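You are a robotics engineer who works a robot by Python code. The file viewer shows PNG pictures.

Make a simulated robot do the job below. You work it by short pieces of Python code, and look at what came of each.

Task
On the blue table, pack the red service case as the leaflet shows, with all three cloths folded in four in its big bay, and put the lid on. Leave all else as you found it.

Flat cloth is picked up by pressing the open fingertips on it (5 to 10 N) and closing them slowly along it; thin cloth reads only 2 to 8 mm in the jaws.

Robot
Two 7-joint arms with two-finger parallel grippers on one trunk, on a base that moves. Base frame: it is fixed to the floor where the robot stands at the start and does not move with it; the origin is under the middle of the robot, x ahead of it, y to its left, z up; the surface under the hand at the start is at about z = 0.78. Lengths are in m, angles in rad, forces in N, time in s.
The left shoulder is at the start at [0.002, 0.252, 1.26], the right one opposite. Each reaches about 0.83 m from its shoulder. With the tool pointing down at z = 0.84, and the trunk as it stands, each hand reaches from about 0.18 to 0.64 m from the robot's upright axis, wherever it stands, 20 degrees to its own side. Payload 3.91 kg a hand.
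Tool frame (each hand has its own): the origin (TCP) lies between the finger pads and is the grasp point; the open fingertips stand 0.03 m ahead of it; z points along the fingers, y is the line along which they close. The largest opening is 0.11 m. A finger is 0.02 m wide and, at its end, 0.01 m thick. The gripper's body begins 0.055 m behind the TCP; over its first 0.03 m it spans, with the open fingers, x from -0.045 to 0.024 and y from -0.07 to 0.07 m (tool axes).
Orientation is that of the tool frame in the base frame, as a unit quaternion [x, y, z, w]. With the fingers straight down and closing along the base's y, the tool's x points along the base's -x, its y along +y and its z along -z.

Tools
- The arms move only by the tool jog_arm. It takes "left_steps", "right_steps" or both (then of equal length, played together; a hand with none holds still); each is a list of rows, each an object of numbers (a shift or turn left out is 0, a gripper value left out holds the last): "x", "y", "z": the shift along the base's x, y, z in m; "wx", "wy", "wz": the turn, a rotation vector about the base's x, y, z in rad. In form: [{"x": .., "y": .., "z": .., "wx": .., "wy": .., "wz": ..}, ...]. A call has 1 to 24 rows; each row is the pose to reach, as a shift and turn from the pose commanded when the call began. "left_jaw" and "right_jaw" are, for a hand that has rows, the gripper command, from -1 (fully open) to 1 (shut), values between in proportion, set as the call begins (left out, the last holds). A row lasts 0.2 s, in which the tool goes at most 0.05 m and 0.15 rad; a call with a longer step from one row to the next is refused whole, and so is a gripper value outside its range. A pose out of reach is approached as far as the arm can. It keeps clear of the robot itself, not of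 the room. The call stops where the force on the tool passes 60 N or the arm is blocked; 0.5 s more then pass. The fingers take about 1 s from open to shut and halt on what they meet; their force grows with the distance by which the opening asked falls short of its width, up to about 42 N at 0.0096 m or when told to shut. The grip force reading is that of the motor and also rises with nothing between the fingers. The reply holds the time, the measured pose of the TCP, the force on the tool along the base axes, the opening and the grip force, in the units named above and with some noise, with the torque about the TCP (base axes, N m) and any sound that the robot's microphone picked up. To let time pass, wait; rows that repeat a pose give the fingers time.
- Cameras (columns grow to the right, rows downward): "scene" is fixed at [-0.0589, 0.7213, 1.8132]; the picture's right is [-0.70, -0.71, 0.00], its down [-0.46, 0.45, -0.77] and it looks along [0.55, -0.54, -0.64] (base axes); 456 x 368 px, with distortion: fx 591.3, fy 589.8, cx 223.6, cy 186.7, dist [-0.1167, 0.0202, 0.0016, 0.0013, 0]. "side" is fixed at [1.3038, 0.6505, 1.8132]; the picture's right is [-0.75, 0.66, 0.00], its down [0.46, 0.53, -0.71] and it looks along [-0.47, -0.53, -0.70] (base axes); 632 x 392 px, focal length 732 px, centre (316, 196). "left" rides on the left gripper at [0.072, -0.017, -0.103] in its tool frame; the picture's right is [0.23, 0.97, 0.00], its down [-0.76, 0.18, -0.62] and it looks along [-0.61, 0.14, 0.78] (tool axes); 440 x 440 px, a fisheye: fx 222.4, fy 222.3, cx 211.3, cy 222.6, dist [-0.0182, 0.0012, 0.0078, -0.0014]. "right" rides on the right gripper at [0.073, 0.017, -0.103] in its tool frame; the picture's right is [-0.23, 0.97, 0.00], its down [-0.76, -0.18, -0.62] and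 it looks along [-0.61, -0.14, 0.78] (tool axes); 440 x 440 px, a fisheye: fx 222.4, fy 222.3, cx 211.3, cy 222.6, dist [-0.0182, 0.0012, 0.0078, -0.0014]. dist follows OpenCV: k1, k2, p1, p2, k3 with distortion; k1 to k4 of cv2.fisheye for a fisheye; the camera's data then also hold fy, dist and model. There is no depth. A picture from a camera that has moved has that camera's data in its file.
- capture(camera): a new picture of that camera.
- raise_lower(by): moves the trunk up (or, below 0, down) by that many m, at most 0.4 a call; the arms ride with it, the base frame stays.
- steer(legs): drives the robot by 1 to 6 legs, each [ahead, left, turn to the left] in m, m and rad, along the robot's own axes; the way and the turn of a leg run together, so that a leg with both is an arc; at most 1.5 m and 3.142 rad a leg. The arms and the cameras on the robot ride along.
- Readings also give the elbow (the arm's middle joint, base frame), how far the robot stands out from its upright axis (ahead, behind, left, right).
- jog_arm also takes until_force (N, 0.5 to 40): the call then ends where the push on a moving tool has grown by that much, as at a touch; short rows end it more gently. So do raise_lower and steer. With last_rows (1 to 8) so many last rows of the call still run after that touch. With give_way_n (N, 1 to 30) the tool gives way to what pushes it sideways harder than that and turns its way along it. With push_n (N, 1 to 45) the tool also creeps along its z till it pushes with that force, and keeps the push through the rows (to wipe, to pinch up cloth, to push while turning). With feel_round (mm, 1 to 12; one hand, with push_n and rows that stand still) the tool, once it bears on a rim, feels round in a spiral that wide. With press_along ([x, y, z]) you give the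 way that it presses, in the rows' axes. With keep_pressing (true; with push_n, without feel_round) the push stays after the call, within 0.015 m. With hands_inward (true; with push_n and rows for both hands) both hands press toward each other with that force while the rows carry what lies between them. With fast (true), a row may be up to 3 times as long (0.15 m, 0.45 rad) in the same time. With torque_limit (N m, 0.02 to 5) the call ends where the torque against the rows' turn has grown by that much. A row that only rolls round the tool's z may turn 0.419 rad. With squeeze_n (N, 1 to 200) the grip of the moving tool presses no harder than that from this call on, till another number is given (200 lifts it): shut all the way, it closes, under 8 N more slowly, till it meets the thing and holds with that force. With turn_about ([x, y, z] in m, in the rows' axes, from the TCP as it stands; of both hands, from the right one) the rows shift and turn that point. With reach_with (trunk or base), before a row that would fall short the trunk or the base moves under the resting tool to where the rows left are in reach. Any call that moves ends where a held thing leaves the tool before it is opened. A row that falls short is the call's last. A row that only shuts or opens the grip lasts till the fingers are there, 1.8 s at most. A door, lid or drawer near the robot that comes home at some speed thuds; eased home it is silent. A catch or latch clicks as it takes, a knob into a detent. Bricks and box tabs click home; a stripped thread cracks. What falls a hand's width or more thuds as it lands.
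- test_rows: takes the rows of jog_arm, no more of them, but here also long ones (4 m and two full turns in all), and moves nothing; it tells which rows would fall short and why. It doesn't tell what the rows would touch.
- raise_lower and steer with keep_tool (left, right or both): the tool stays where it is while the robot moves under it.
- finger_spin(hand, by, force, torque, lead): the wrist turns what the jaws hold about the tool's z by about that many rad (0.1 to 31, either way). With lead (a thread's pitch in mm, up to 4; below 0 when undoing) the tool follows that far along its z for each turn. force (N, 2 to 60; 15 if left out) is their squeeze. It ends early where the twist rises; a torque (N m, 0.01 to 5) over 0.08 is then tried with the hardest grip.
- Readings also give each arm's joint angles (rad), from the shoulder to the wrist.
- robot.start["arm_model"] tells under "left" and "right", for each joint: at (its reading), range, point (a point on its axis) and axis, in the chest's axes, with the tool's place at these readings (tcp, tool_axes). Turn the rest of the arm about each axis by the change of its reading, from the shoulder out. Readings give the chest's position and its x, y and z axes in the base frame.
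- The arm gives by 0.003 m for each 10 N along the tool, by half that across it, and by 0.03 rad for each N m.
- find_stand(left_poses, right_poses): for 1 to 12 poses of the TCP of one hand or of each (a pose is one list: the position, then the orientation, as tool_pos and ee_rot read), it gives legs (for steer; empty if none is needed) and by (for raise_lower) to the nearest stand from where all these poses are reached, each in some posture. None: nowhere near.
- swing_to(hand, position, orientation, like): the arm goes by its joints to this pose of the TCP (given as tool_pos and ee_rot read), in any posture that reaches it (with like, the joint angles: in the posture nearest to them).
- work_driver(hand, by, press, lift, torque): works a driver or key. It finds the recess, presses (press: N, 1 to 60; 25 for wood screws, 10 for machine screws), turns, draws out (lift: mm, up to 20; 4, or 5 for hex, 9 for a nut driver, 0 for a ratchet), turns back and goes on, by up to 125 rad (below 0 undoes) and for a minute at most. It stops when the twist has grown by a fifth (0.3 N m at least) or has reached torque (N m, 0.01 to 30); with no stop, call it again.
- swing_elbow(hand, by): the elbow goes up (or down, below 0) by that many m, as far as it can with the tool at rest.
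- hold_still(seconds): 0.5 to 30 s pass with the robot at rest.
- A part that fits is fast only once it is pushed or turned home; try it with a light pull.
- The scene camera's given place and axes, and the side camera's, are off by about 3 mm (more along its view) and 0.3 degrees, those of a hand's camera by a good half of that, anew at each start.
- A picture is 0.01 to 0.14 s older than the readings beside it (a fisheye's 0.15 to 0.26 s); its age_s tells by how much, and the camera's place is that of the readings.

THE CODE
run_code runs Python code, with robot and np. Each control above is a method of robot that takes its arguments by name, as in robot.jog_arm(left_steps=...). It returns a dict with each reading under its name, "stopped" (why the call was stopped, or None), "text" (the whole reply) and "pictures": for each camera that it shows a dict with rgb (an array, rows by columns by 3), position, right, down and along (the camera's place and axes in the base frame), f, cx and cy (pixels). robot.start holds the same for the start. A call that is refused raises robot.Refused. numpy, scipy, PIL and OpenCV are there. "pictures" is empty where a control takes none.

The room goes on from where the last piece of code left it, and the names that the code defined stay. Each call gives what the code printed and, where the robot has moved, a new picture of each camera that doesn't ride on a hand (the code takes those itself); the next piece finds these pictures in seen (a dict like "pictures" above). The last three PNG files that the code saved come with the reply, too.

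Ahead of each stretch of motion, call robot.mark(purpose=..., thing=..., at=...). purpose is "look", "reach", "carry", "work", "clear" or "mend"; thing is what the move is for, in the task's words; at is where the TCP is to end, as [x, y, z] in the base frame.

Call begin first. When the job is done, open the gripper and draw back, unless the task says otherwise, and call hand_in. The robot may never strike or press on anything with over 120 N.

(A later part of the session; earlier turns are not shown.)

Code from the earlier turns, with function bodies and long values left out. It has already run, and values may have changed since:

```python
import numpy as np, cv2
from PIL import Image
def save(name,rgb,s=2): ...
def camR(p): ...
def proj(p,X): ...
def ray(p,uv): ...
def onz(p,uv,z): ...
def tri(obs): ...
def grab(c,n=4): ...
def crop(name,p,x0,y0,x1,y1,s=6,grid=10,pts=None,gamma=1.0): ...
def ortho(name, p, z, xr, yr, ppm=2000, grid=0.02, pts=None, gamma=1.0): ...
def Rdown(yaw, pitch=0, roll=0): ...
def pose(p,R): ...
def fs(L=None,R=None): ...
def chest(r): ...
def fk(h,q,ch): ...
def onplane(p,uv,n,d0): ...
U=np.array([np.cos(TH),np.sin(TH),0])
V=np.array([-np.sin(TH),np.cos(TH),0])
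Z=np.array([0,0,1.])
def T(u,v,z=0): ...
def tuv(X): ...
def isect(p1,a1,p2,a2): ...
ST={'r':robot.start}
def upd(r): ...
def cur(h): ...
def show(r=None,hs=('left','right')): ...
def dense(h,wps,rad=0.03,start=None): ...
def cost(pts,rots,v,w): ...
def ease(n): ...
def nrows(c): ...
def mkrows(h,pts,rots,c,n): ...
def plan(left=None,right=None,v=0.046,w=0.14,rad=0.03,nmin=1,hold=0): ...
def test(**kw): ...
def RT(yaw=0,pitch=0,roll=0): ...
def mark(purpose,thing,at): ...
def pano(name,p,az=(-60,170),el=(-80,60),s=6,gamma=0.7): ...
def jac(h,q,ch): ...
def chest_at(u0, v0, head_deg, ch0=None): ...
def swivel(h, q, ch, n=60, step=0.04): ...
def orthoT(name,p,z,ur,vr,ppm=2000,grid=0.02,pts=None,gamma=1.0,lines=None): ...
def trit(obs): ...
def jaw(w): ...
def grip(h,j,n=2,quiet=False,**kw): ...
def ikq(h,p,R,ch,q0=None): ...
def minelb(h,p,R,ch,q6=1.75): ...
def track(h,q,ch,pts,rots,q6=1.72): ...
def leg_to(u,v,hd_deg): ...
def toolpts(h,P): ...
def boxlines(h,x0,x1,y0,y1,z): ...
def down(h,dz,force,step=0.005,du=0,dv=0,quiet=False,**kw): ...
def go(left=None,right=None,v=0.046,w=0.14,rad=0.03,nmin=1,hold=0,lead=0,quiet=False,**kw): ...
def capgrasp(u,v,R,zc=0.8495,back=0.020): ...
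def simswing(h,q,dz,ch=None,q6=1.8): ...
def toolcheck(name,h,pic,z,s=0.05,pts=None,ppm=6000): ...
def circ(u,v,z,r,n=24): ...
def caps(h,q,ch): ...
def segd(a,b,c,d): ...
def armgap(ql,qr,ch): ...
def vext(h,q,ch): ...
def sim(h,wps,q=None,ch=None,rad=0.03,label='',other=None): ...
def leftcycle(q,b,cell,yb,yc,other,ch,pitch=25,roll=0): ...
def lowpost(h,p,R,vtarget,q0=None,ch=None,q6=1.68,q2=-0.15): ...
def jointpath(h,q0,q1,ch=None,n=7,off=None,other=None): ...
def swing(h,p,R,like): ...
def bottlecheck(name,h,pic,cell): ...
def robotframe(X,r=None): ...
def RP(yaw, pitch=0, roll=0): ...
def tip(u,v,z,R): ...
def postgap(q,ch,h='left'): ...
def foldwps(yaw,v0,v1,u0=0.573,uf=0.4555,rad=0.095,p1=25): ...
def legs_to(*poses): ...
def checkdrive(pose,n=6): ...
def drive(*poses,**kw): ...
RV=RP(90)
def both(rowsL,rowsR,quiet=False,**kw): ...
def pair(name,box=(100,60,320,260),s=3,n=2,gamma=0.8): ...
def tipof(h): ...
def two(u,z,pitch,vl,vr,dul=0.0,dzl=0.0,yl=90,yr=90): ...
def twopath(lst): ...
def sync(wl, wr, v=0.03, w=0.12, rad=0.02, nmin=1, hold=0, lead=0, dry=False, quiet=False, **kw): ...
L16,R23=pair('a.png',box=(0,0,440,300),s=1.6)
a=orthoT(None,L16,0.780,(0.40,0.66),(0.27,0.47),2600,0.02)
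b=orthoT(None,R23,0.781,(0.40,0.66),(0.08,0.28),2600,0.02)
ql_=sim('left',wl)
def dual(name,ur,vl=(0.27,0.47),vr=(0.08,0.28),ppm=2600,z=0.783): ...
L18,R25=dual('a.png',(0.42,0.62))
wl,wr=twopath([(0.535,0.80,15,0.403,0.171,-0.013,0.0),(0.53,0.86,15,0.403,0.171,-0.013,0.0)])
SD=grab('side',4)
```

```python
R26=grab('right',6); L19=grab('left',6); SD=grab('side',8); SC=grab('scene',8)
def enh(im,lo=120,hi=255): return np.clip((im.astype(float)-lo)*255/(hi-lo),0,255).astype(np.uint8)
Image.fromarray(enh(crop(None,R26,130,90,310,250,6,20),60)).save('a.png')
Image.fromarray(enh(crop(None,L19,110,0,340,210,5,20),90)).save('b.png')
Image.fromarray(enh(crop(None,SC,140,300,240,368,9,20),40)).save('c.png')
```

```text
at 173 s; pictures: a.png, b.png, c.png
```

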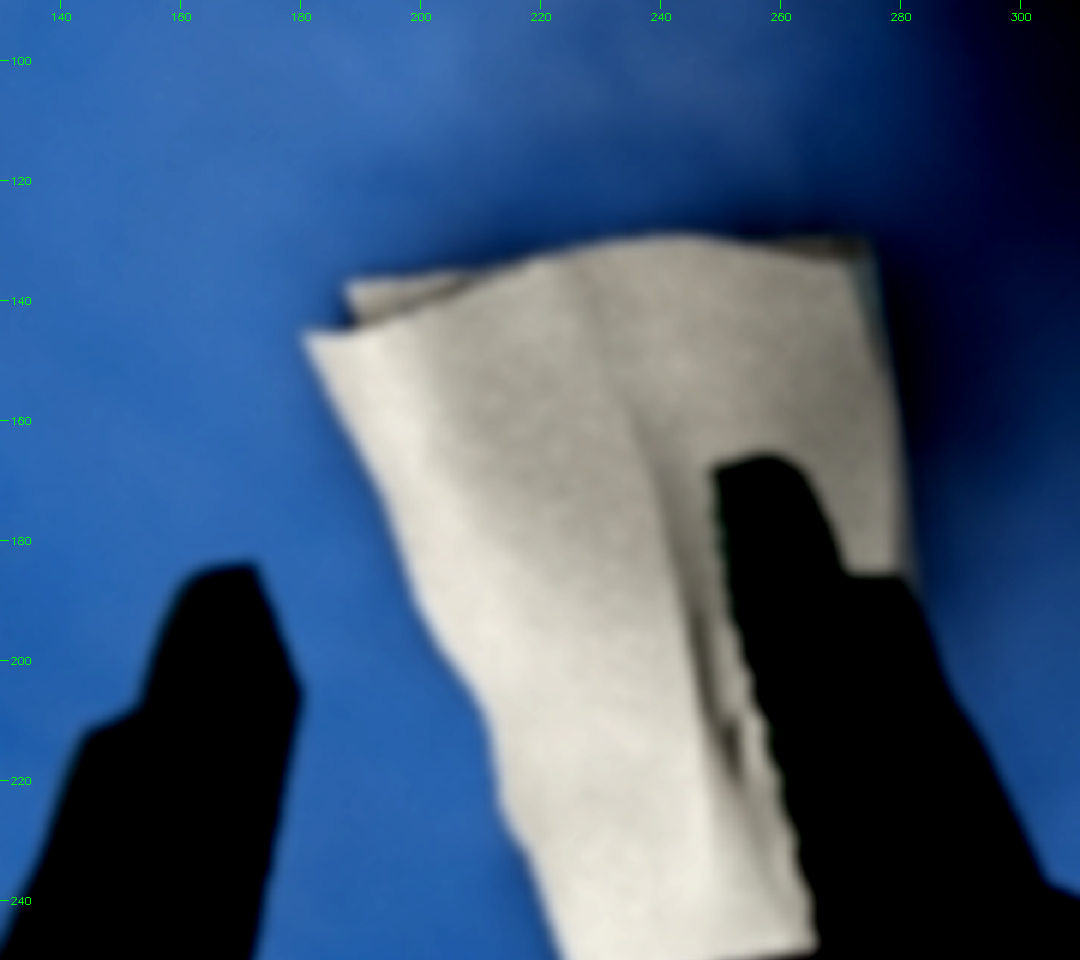

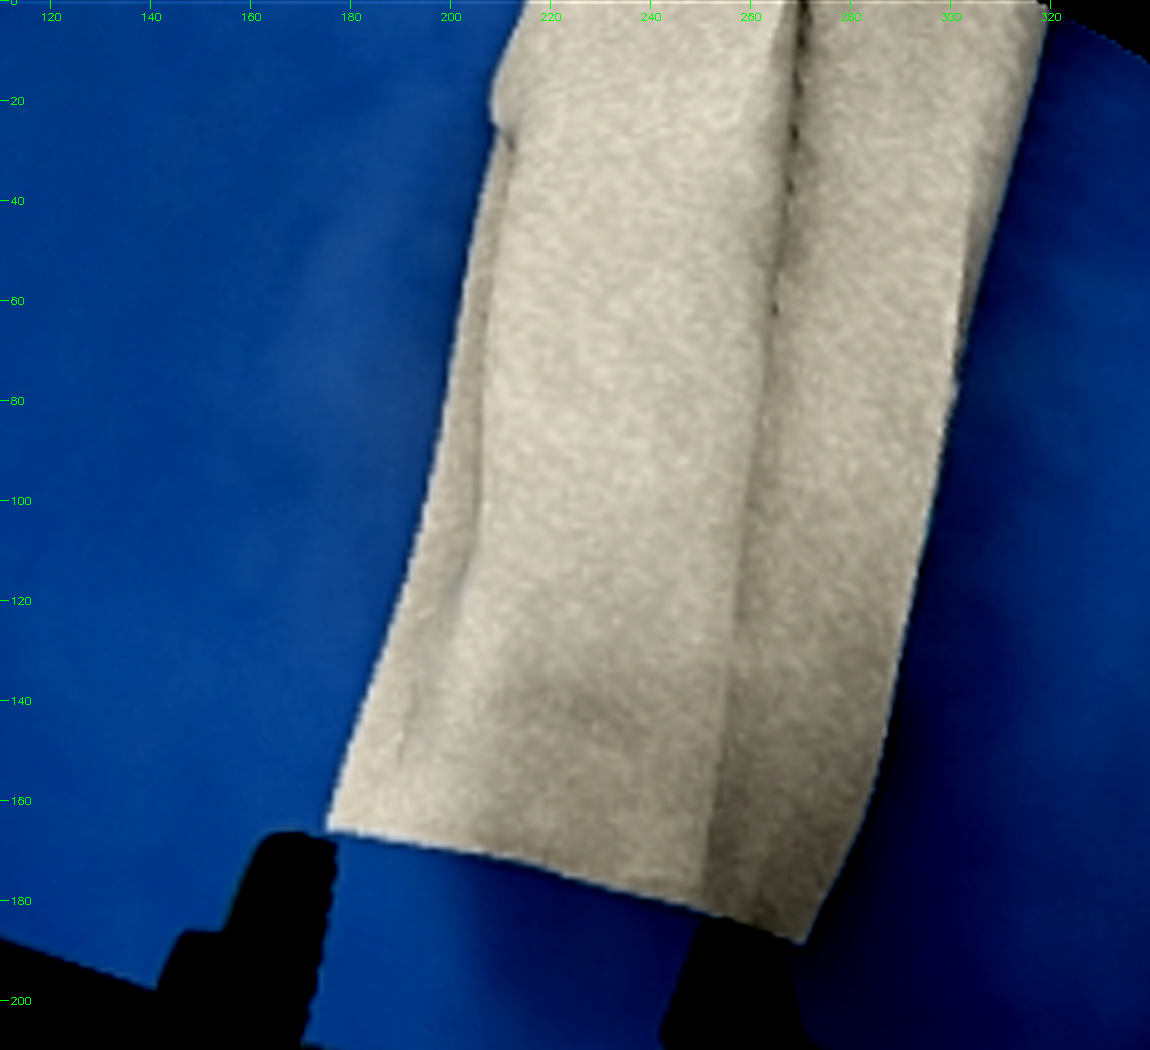

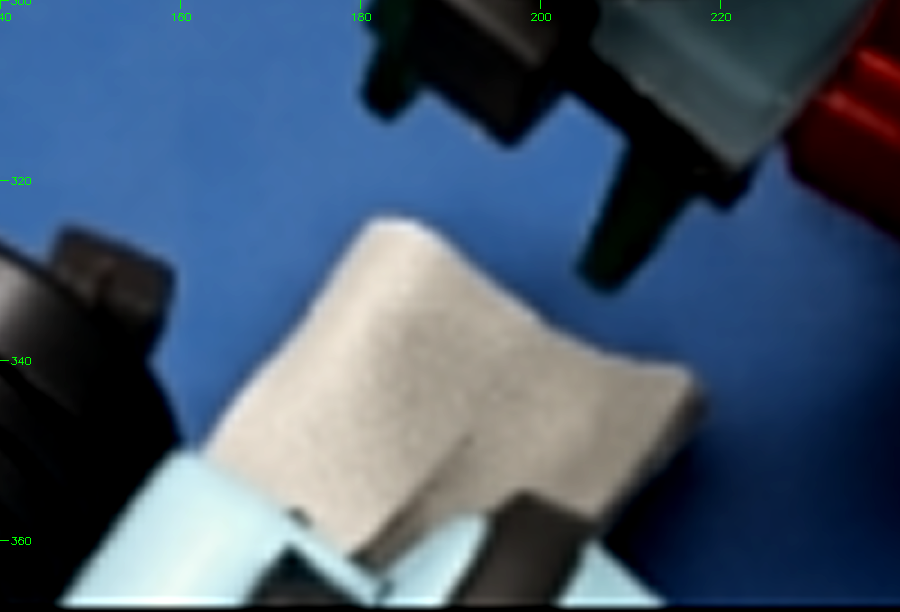

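```python
Image.fromarray(enh(crop(None,SD,480,245,632,375,8,10),60)).save('a.png')
Image.fromarray(enh(crop(None,R25,130,110,310,230,6,20),30)).save('b.png')
print('top corner',trit([(R26,(180.5,145.5)),(SD,(495.5,280.5))]),trit([(R26,(180.5,145.5)),(SD,(489.5,290))]))
print('low corner',trit([(R26,(188,137)),(SD,(489.5,290))]))
print('loop top',trit([(R26,(272,134)),(SD,(517,256))]))
print('valley',trit([(R26,(226,131.5)),(SD,(497,278))]))
```

```text
top corner (array([0.5689, 0.1601, 0.8057]), [array([2.5, 3.4]), array([-2.3, -0.4])]) (array([0.5789, 0.1616, 0.789 ]), [array([-0., -0.]), array([ 0., -0.])])
low corner (array([0.5721, 0.1579, 0.7796]), [array([0.7, 1. ]), array([-0.7, -0.1])])
loop top (array([0.4866, 0.1608, 0.797 ]), [array([1.8, 2.4]), array([-1.5,  0.1])])
valley (array([0.5343, 0.1563, 0.7754]), [array([-1.2, -1.6]), array([1.2, 0.1])])
at 173 s; pictures: a.png, b.png
```

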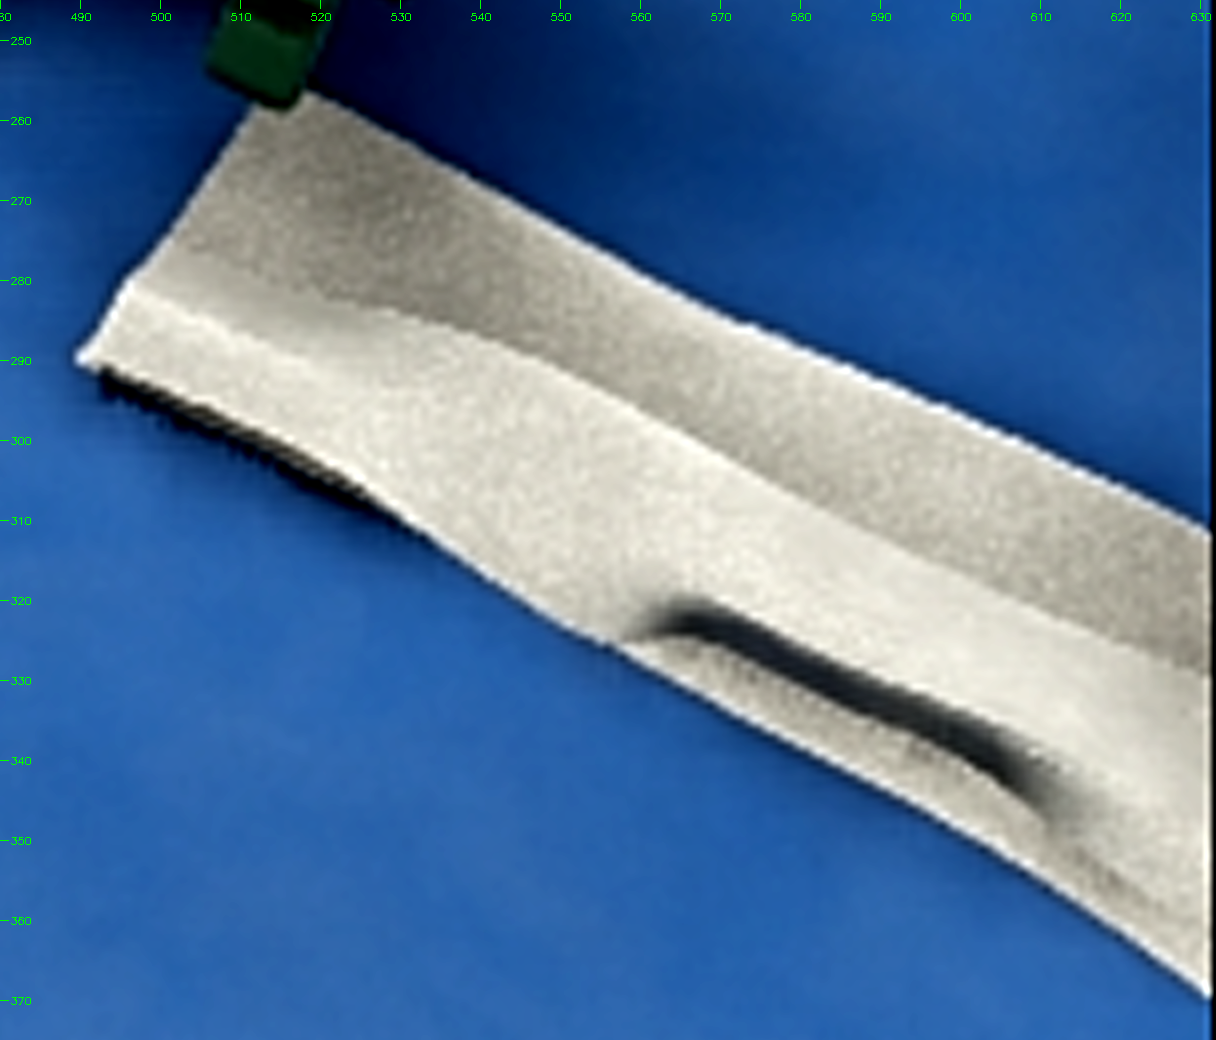

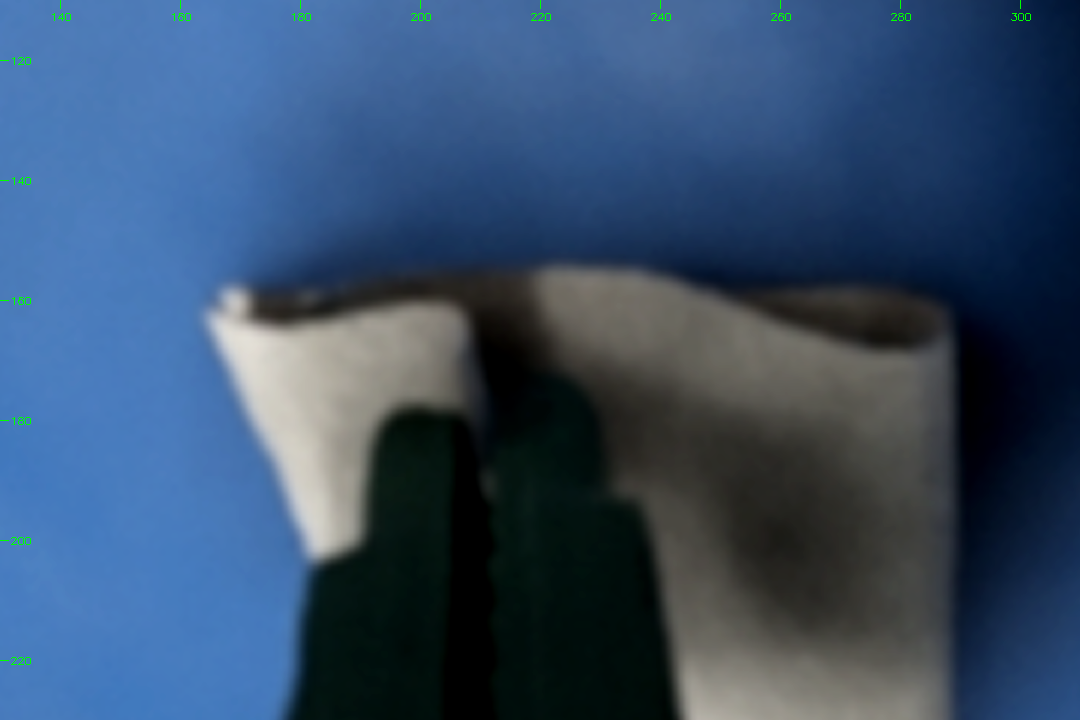

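```python
Rk=RP(90,0,42)
wp=[(T(0.555,0.125,0.858),Rk)]
sim('right',wp)
if test(right=wp):
    mark('look','white cloth',wp[0][0])
    go(right=wp,right_jaw=jaw(0.07))
    R27=grab('right',8)
    Image.fromarray(enh(crop(None,R27,120,80,340,220,6,20),20)).save('a.png')
```

```text
right elb v[-0.219,-0.121] u[0.34,0.38] zmin 1.01 end [ 0.335 -0.219  1.01 ] err 0.0000 mg j6 0.34 gap 0.077 vext[-0.284,0.232] q [ 0.69  0.42 -0.79  1.44  1.21 -1.08 -0.86]
7 rows: every row is in reach
t 174.5 stopped: None | base [0.0579, 0.1132, 0.367] chest [0.0397, 0.1049, 1.2632] trunk [-0.515, -0.001]
  right uvz [0.5557 0.125  0.8586] zdir [ 0.001  0.67  -0.742] yaw 89.9 F [0.2 0.3 0.2] w 0.0694 gf 0.1 elb [ 0.335 -0.219  1.01 ] q [ 0.69  0.42 -0.79  1.44  1.21 -1.08 -0.86]
  >> right joints allow a turn about the tool's z of: [4.189, -2.094]
  >> stops so far: 2
at 174 s; pictures: scene, side, a.png
```

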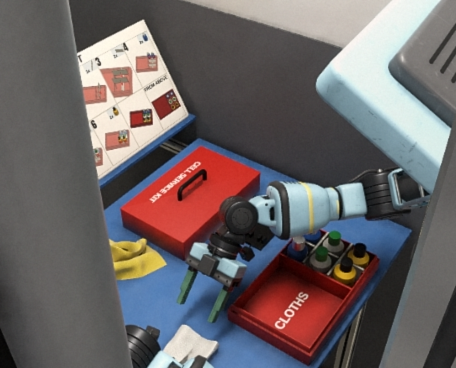

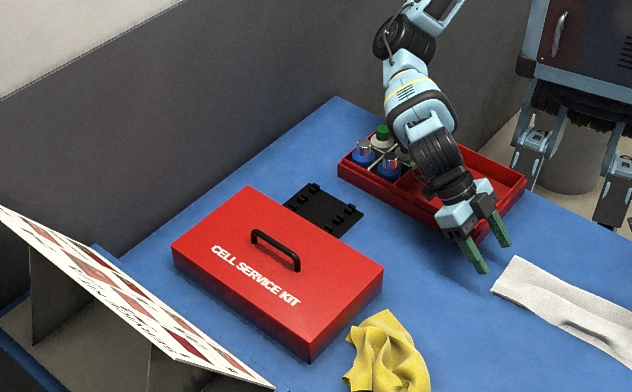

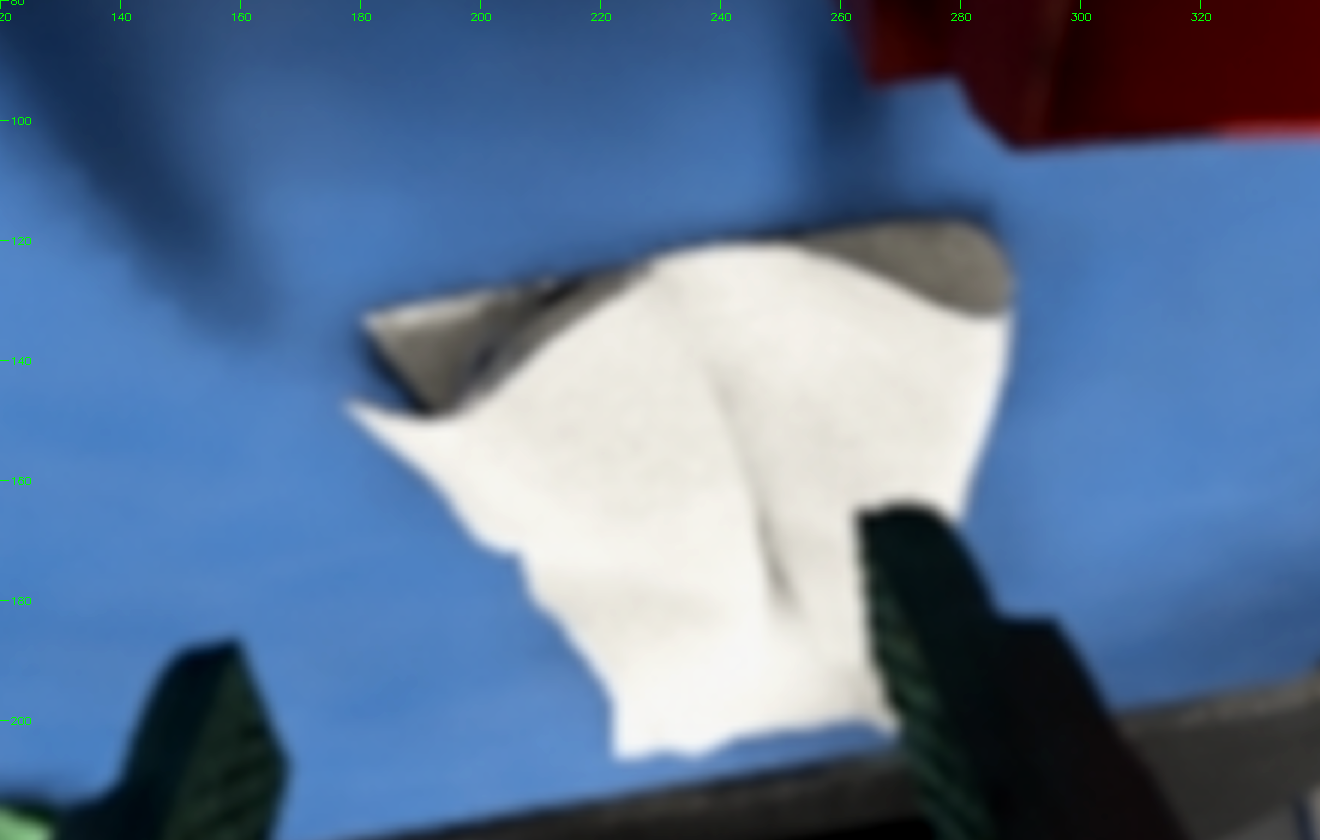

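```python
def planeview(name,p,O,A,B,ar,br,ppm=8000,grid=0.01,lo=20,gamma=1.0):
    # picture right = +A, picture up = +B
    W=int((ar[1]-ar[0])*ppm); H=int((br[1]-br[0])*ppm)
    aa=ar[0]+np.arange(W)/ppm; bb=br[1]-np.arange(H)/ppm; AA,BB=np.meshgrid(aa,bb)
    X=O+AA.reshape(-1,1)*A+BB.reshape(-1,1)*B
    uv=proj(p,X).astype(np.float32).reshape(H,W,2); im=cv2.remap(p['rgb'],uv[...,0],uv[...,1],cv2.INTER_CUBIC)
    im=enh(im,lo)
    if gamma!=1: im=(255*(im/255.)**gamma).astype(np.uint8)
    px=lambda a,b:(int(round((a-ar[0])*ppm)),int(round((br[1]-b)*ppm)))
    for a in np.arange(np.ceil(ar[0]/grid)*grid,ar[1],grid):
        cv2.putText(im,'%.2f'%a,(px(a,0)[0]-14,12),0,0.35,(0,255,0),1)
        for b in np.arange(np.ceil(br[0]/grid)*grid,br[1],grid): cv2.circle(im,px(a,b),1,(0,255,0),-1)
    for b in np.arange(np.ceil(br[0]/grid)*grid,br[1],grid): cv2.putText(im,'%.2f'%b,(2,px(0,b)[1]+4),0,0.35,(0,255,0),1)
    if name: Image.fromarray(im).save(name)
    return im
planeview('a.png',R27,0.158*V,U,Z,(0.45,0.61),(0.765,0.845),8500);
print(trit([(R27,(177.5,147)),(R26,(180.5,145.5))]),trit([(R27,(180.5,133)),(R26,(188,137))]),trit([(R27,(192,149.5)),(R26,(190,145))]))
```

```text
(array([0.5795, 0.1617, 0.7897]), [array([ 0.8, -0.7]), array([-0.9,  0.3])]) (array([0.5741, 0.1571, 0.7792]), [array([ 1.2, -0.9]), array([-1.1,  0.5])]) (array([0.567 , 0.1609, 0.7958]), [array([ 1.3, -1. ]), array([-1.3,  0.5])])
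at 174 s; pictures: a.png
```

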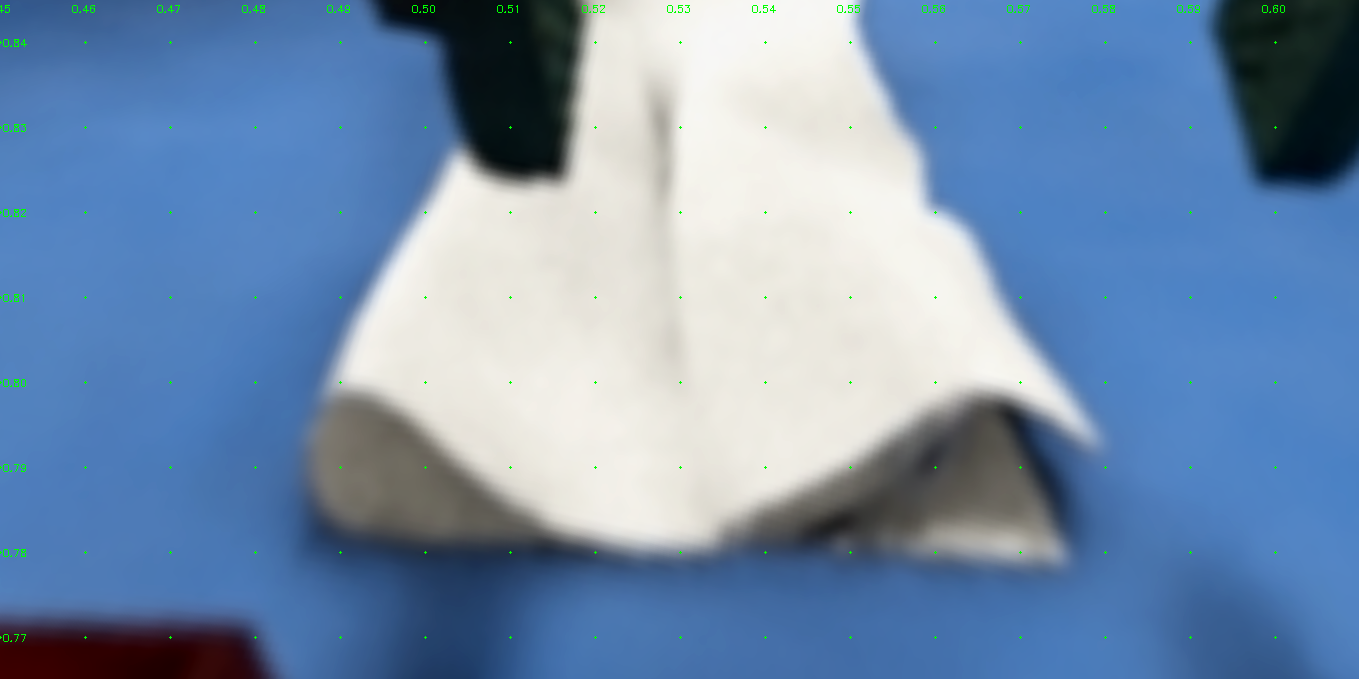

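```python
wpL=[(tip(0.548,0.367,0.82,RV),RV),(tip(0.548,0.367,0.7855,RV),RV)]
wpR=[(tip(0.560,0.182,0.82,RV),RV),(tip(0.560,0.182,0.784,RV),RV)]
ql_=sim('left',wpL); sim('right',wpR,other=ql_)
mark('mend','white cloth',wpL[-1][0])
sync(wpL,wpR,v=0.02,rad=0.012,left_jaw=jaw(0.066),right_jaw=jaw(0.06))
La,Ra=pair('a.png')
both([{}],[{}],left_jaw=1.0,right_jaw=1.0,squeeze_n=15)
L20,R28=pair('b.png')
```

```text
left elb v[0.350,0.362] u[0.17,0.24] zmin 0.96 end [0.24  0.35  1.006] err 0.0000 mg j6 0.22 gap 0.111 vext[0.264,0.463] q [ 0.72 -0.12 -0.1   1.05 -0.04 -1.67  1.51]
 right elb v[-0.218,-0.065] u[0.34,0.39] zmin 1.01 end [ 0.384 -0.065  1.063] err 0.0000 mg j2 0.41 gap 0.031 vext[-0.283,0.242] q [ 1.01  0.   -1.15  0.92  0.8  -1.45 -0.55]
9 rows every row is in reach
t 177.4 stopped: None | base [0.0579, 0.1132, 0.367] chest [0.0397, 0.1051, 1.2632] trunk [-0.515, -0.001]
  left uvz [0.5476 0.3672 0.8158] zdir [-0.002 -0.004 -1.   ] yaw 90.3 F [ 0.1 -0.1  0.1] w 0.0657 gf 0.0 elb [0.24  0.349 1.007] q [ 0.72 -0.12 -0.09  1.05 -0.04 -1.67  1.51]
  right uvz [0.5593 0.1821 0.8137] zdir [ 0.001 -0.004 -1.   ] yaw 89.8 F [-0.1  0.   0.1] w 0.0595 gf 0.1 elb [ 0.383 -0.064  1.062] q [ 1.01  0.   -1.14  0.92  0.79 -1.45 -0.55]
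  >> left joints allow a turn about the tool's z of: [5.061, -1.047]
  >> right joints allow a turn about the tool's z of: [3.84, -2.618]
  >> stops so far: 2
t 182.0 stopped: None | base [0.0579, 0.1132, 0.367] chest [0.0397, 0.1051, 1.2632] trunk [-0.515, -0.001]
  left uvz [0.5478 0.3675 0.8157] zdir [-0.002 -0.004 -1.   ] yaw 90.3 F [ 0.1 -0.2 -0.1] w 0.0022 gf 15.3 elb [0.24  0.349 1.007] q [ 0.72 -0.12 -0.09  1.05 -0.04 -1.67  1.51]
  right uvz [0.5594 0.1821 0.814 ] zdir [ 0.001 -0.004 -1.   ] yaw 89.8 F [-0.2 -0.1  0. ] w 0.004 gf 18.0 elb [ 0.383 -0.064  1.062] q [ 1.01  0.   -1.14  0.92  0.79 -1.45 -0.55]
  >> left joints allow a turn about the tool's z of: [5.061, -1.047]
  >> right joints allow a turn about the tool's z of: [3.84, -2.618]
  >> stops so far: 2
at 182 s; pictures: scene, side, a.png, b.png
```

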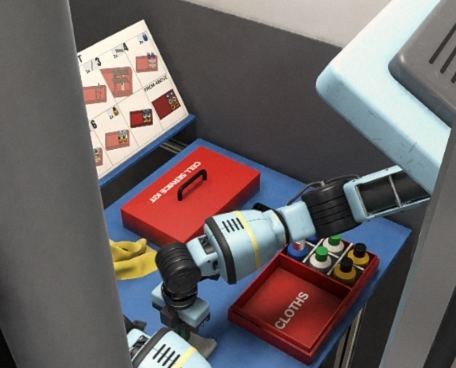

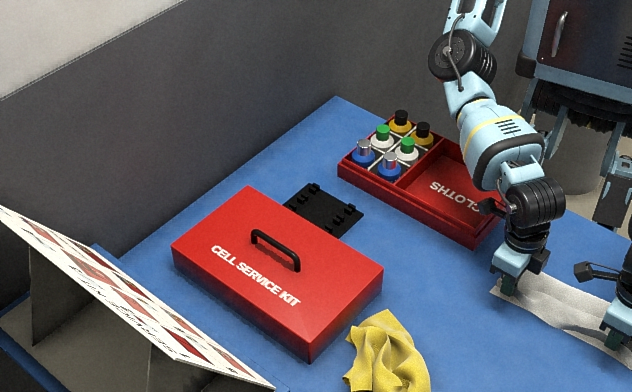

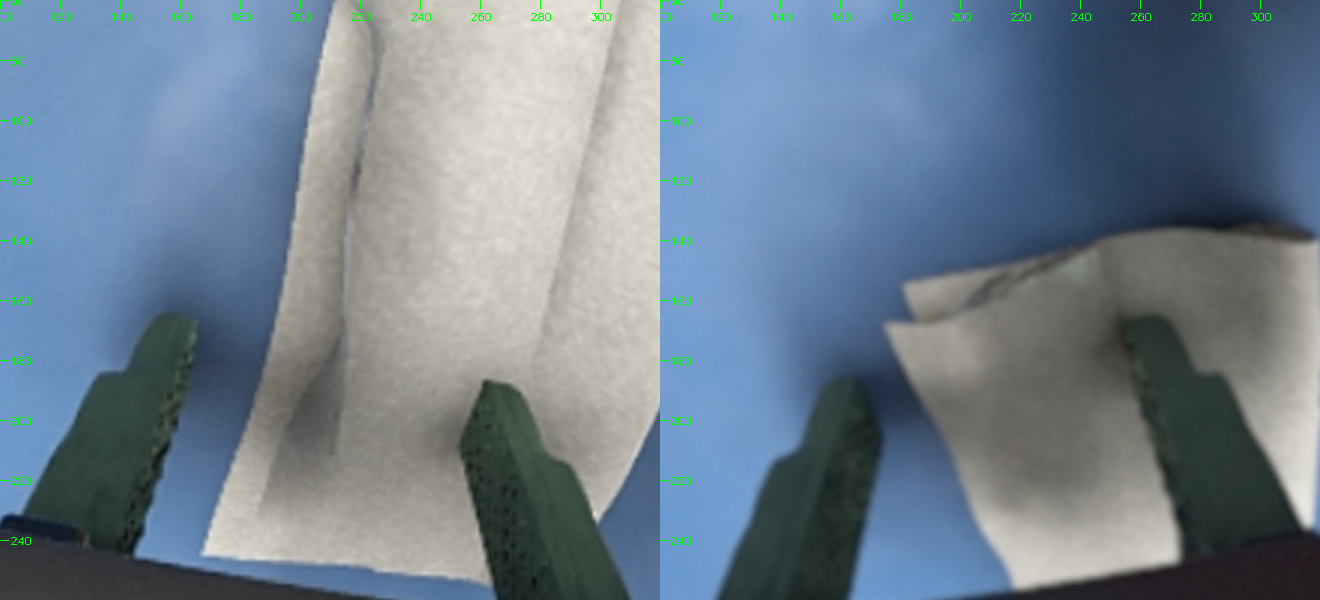

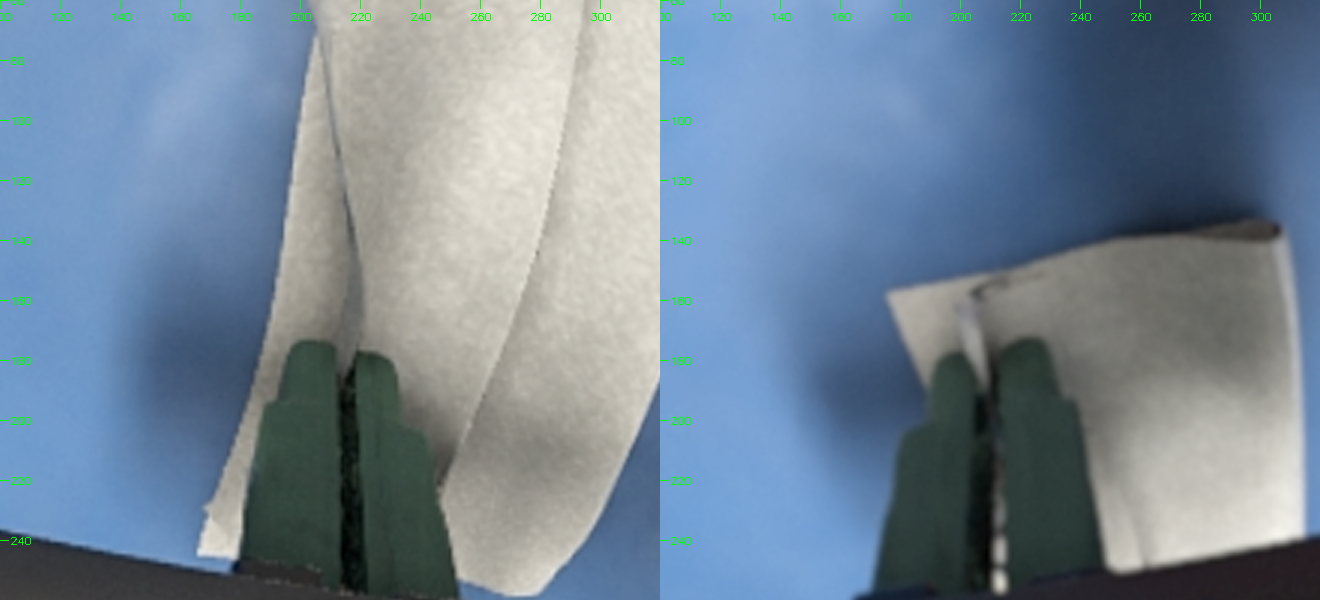

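```python
wl,wr=twopath([(0.555,0.81,3,0.367,0.182,-0.010,0),(0.52,0.90,20,0.362,0.176,-0.005,0),(0.47,1.02,42,0.358,0.170,0,0)])
ql_=sim('left',wl); sim('right',wr,other=ql_); print(postgap(ql_,chest(ST['r'])))
sync(wl,wr,v=0.028)
L21,R29=pair('a.png',box=(0,0,440,300),s=1.6)
SD=grab('side',4); crop('b.png',SD,432,100,632,392,4,20,gamma=1.0);
```

```text
left elb v[0.234,0.349] u[0.14,0.24] zmin 0.97 end [0.139 0.234 0.969] err 0.0083 mg j2 -0.02 gap 0.031 vext[0.169,0.428] q [ 0.32 -0.43  0.04  2.33 -0.23 -1.78  1.1 ]
 right elb v[-0.132,-0.064] u[0.38,0.46] zmin 1.06 end [ 0.458 -0.099  1.25 ] err 0.0000 mg j6 0.24 gap 0.029 vext[-0.210,0.243] q [ 1.68  0.16 -1.81  2.07  0.83 -1.77  0.57]
0.09117100788971605
11 rows every row is in reach
t 185.4 stopped: None | base [0.0579, 0.1132, 0.367] chest [0.0403, 0.1053, 1.2627] trunk [-0.515, -0.001]
  left uvz [0.4499 0.3583 1.0423] zdir [ 0.667  0.001 -0.745] yaw 90.0 F [ 0.3 -0.2 -0.1] w 0.0022 gf 14.9 elb [0.13  0.334 0.944] q [ 0.34 -0.1  -0.14  2.33 -0.01 -1.83  1.49]
  right uvz [0.4495 0.1696 1.0417] zdir [ 0.669 -0.001 -0.743] yaw 90.2 F [-0.2  0.  -0.2] w 0.004 gf 16.4 elb [ 0.439 -0.113  1.143] q [ 1.32  0.19 -1.51  2.07  0.53 -2.01  0.26]
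  >> left joints allow a turn about the tool's z of: [6.283, 0.0]
  >> right joints allow a turn about the tool's z of: [2.618, -3.84]
  >> stops so far: 2
at 186 s; pictures: scene, side, a.png, b.png
```

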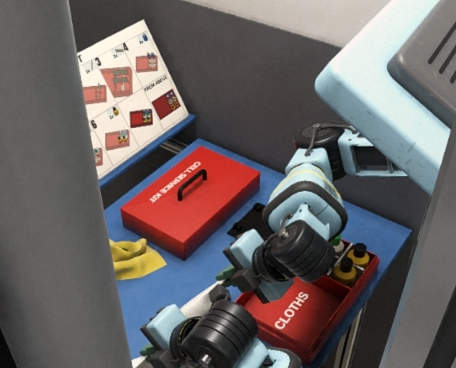

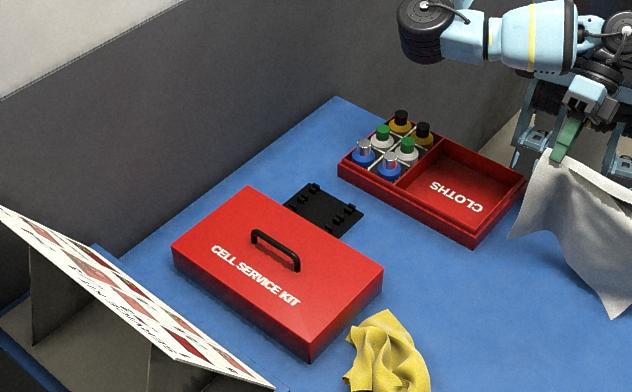

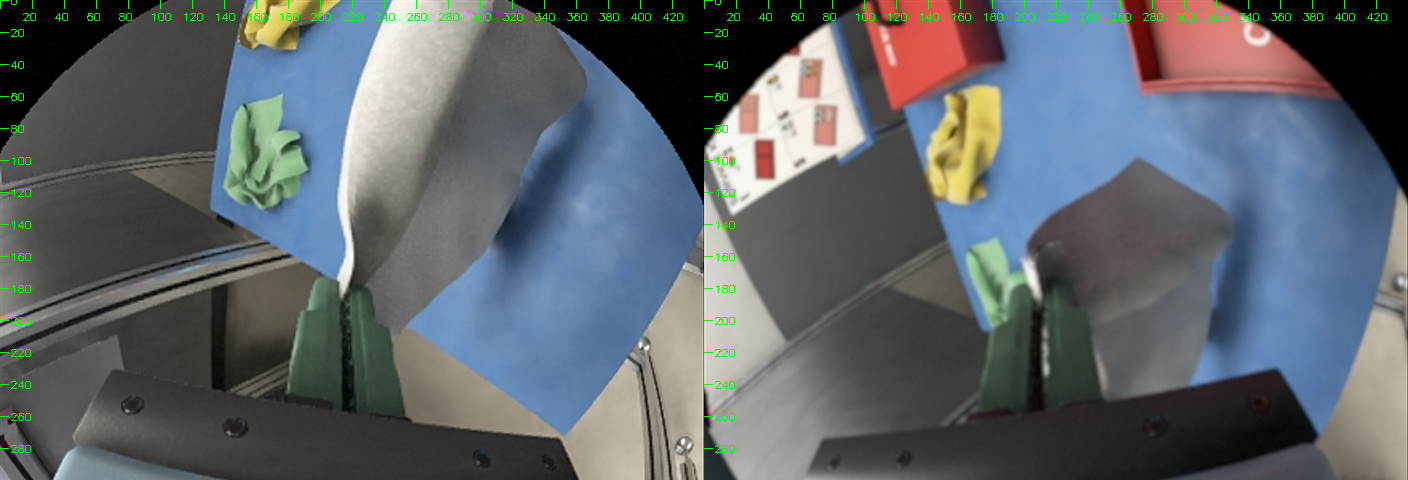

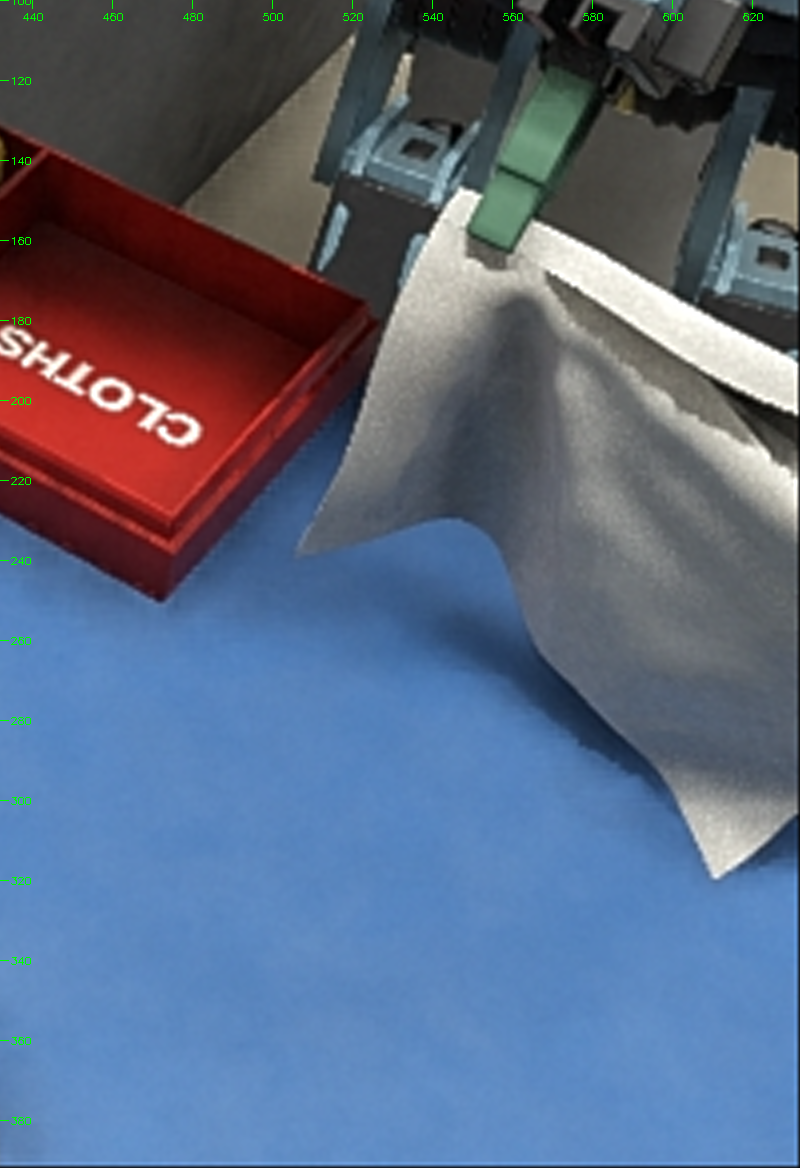

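```python
import inspect, time
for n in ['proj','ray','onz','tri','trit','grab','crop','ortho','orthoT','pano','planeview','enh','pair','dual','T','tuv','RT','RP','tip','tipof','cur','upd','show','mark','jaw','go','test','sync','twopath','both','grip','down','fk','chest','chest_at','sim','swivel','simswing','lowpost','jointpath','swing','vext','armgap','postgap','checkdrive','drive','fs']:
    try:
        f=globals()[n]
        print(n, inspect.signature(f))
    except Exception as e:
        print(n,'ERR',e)
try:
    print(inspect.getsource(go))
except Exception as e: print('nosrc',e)
S=grab('scene',3); SD=grab('side',3); L=grab('left',2); R=grab('right',2)
print(type(S), S.keys() if isinstance(S,dict) else None)
from PIL import Image
im=Image.new('RGB',(1264,784+440*1),(0,0,0))
im.paste(Image.fromarray(np.uint8(SD['rgb'])).resize((1264,784),Image.LANCZOS),(0,0))
im.paste(Image.fromarray(np.uint8(L['rgb'])),(0,784)); im.paste(Image.fromarray(np.uint8(R['rgb'])),(440,784))
im.save('a.png')
Image.fromarray(np.uint8(S['rgb'])).resize((1368,1104),Image.LANCZOS).save('b.png')
```

```text
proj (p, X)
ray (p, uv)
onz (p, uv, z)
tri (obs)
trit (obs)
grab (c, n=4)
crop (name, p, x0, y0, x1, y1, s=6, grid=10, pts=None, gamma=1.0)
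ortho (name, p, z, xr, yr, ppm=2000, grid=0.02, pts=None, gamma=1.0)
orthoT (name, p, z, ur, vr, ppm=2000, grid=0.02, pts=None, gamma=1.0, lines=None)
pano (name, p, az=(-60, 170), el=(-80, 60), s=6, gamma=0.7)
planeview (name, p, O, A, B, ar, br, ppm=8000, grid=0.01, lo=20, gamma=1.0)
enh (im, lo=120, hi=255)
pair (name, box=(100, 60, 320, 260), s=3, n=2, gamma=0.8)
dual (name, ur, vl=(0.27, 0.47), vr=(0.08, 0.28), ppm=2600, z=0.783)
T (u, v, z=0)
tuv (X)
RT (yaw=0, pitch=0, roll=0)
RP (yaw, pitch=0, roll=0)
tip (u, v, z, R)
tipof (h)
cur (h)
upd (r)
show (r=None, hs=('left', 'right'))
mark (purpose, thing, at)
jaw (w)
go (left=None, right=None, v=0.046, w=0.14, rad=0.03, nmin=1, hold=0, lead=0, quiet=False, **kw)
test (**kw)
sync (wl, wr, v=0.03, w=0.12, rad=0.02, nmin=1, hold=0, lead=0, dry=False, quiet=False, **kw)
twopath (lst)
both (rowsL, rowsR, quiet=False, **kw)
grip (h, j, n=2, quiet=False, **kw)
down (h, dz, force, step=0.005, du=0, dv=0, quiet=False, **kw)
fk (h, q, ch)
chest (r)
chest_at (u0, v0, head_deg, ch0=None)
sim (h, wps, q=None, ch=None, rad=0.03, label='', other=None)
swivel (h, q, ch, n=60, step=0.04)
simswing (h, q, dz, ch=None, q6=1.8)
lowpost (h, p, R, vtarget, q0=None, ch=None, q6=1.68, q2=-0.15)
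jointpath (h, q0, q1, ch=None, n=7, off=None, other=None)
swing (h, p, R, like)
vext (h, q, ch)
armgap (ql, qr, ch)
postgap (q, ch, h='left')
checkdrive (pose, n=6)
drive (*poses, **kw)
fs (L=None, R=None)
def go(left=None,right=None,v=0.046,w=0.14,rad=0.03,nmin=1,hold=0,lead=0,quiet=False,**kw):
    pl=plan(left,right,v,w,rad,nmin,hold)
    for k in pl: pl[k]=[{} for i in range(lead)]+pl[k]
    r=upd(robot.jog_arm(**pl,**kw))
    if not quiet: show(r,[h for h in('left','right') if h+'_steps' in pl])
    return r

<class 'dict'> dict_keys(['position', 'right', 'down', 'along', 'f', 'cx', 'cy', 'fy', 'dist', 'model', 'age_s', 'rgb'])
at 186 s; pictures: a.png, b.png
```

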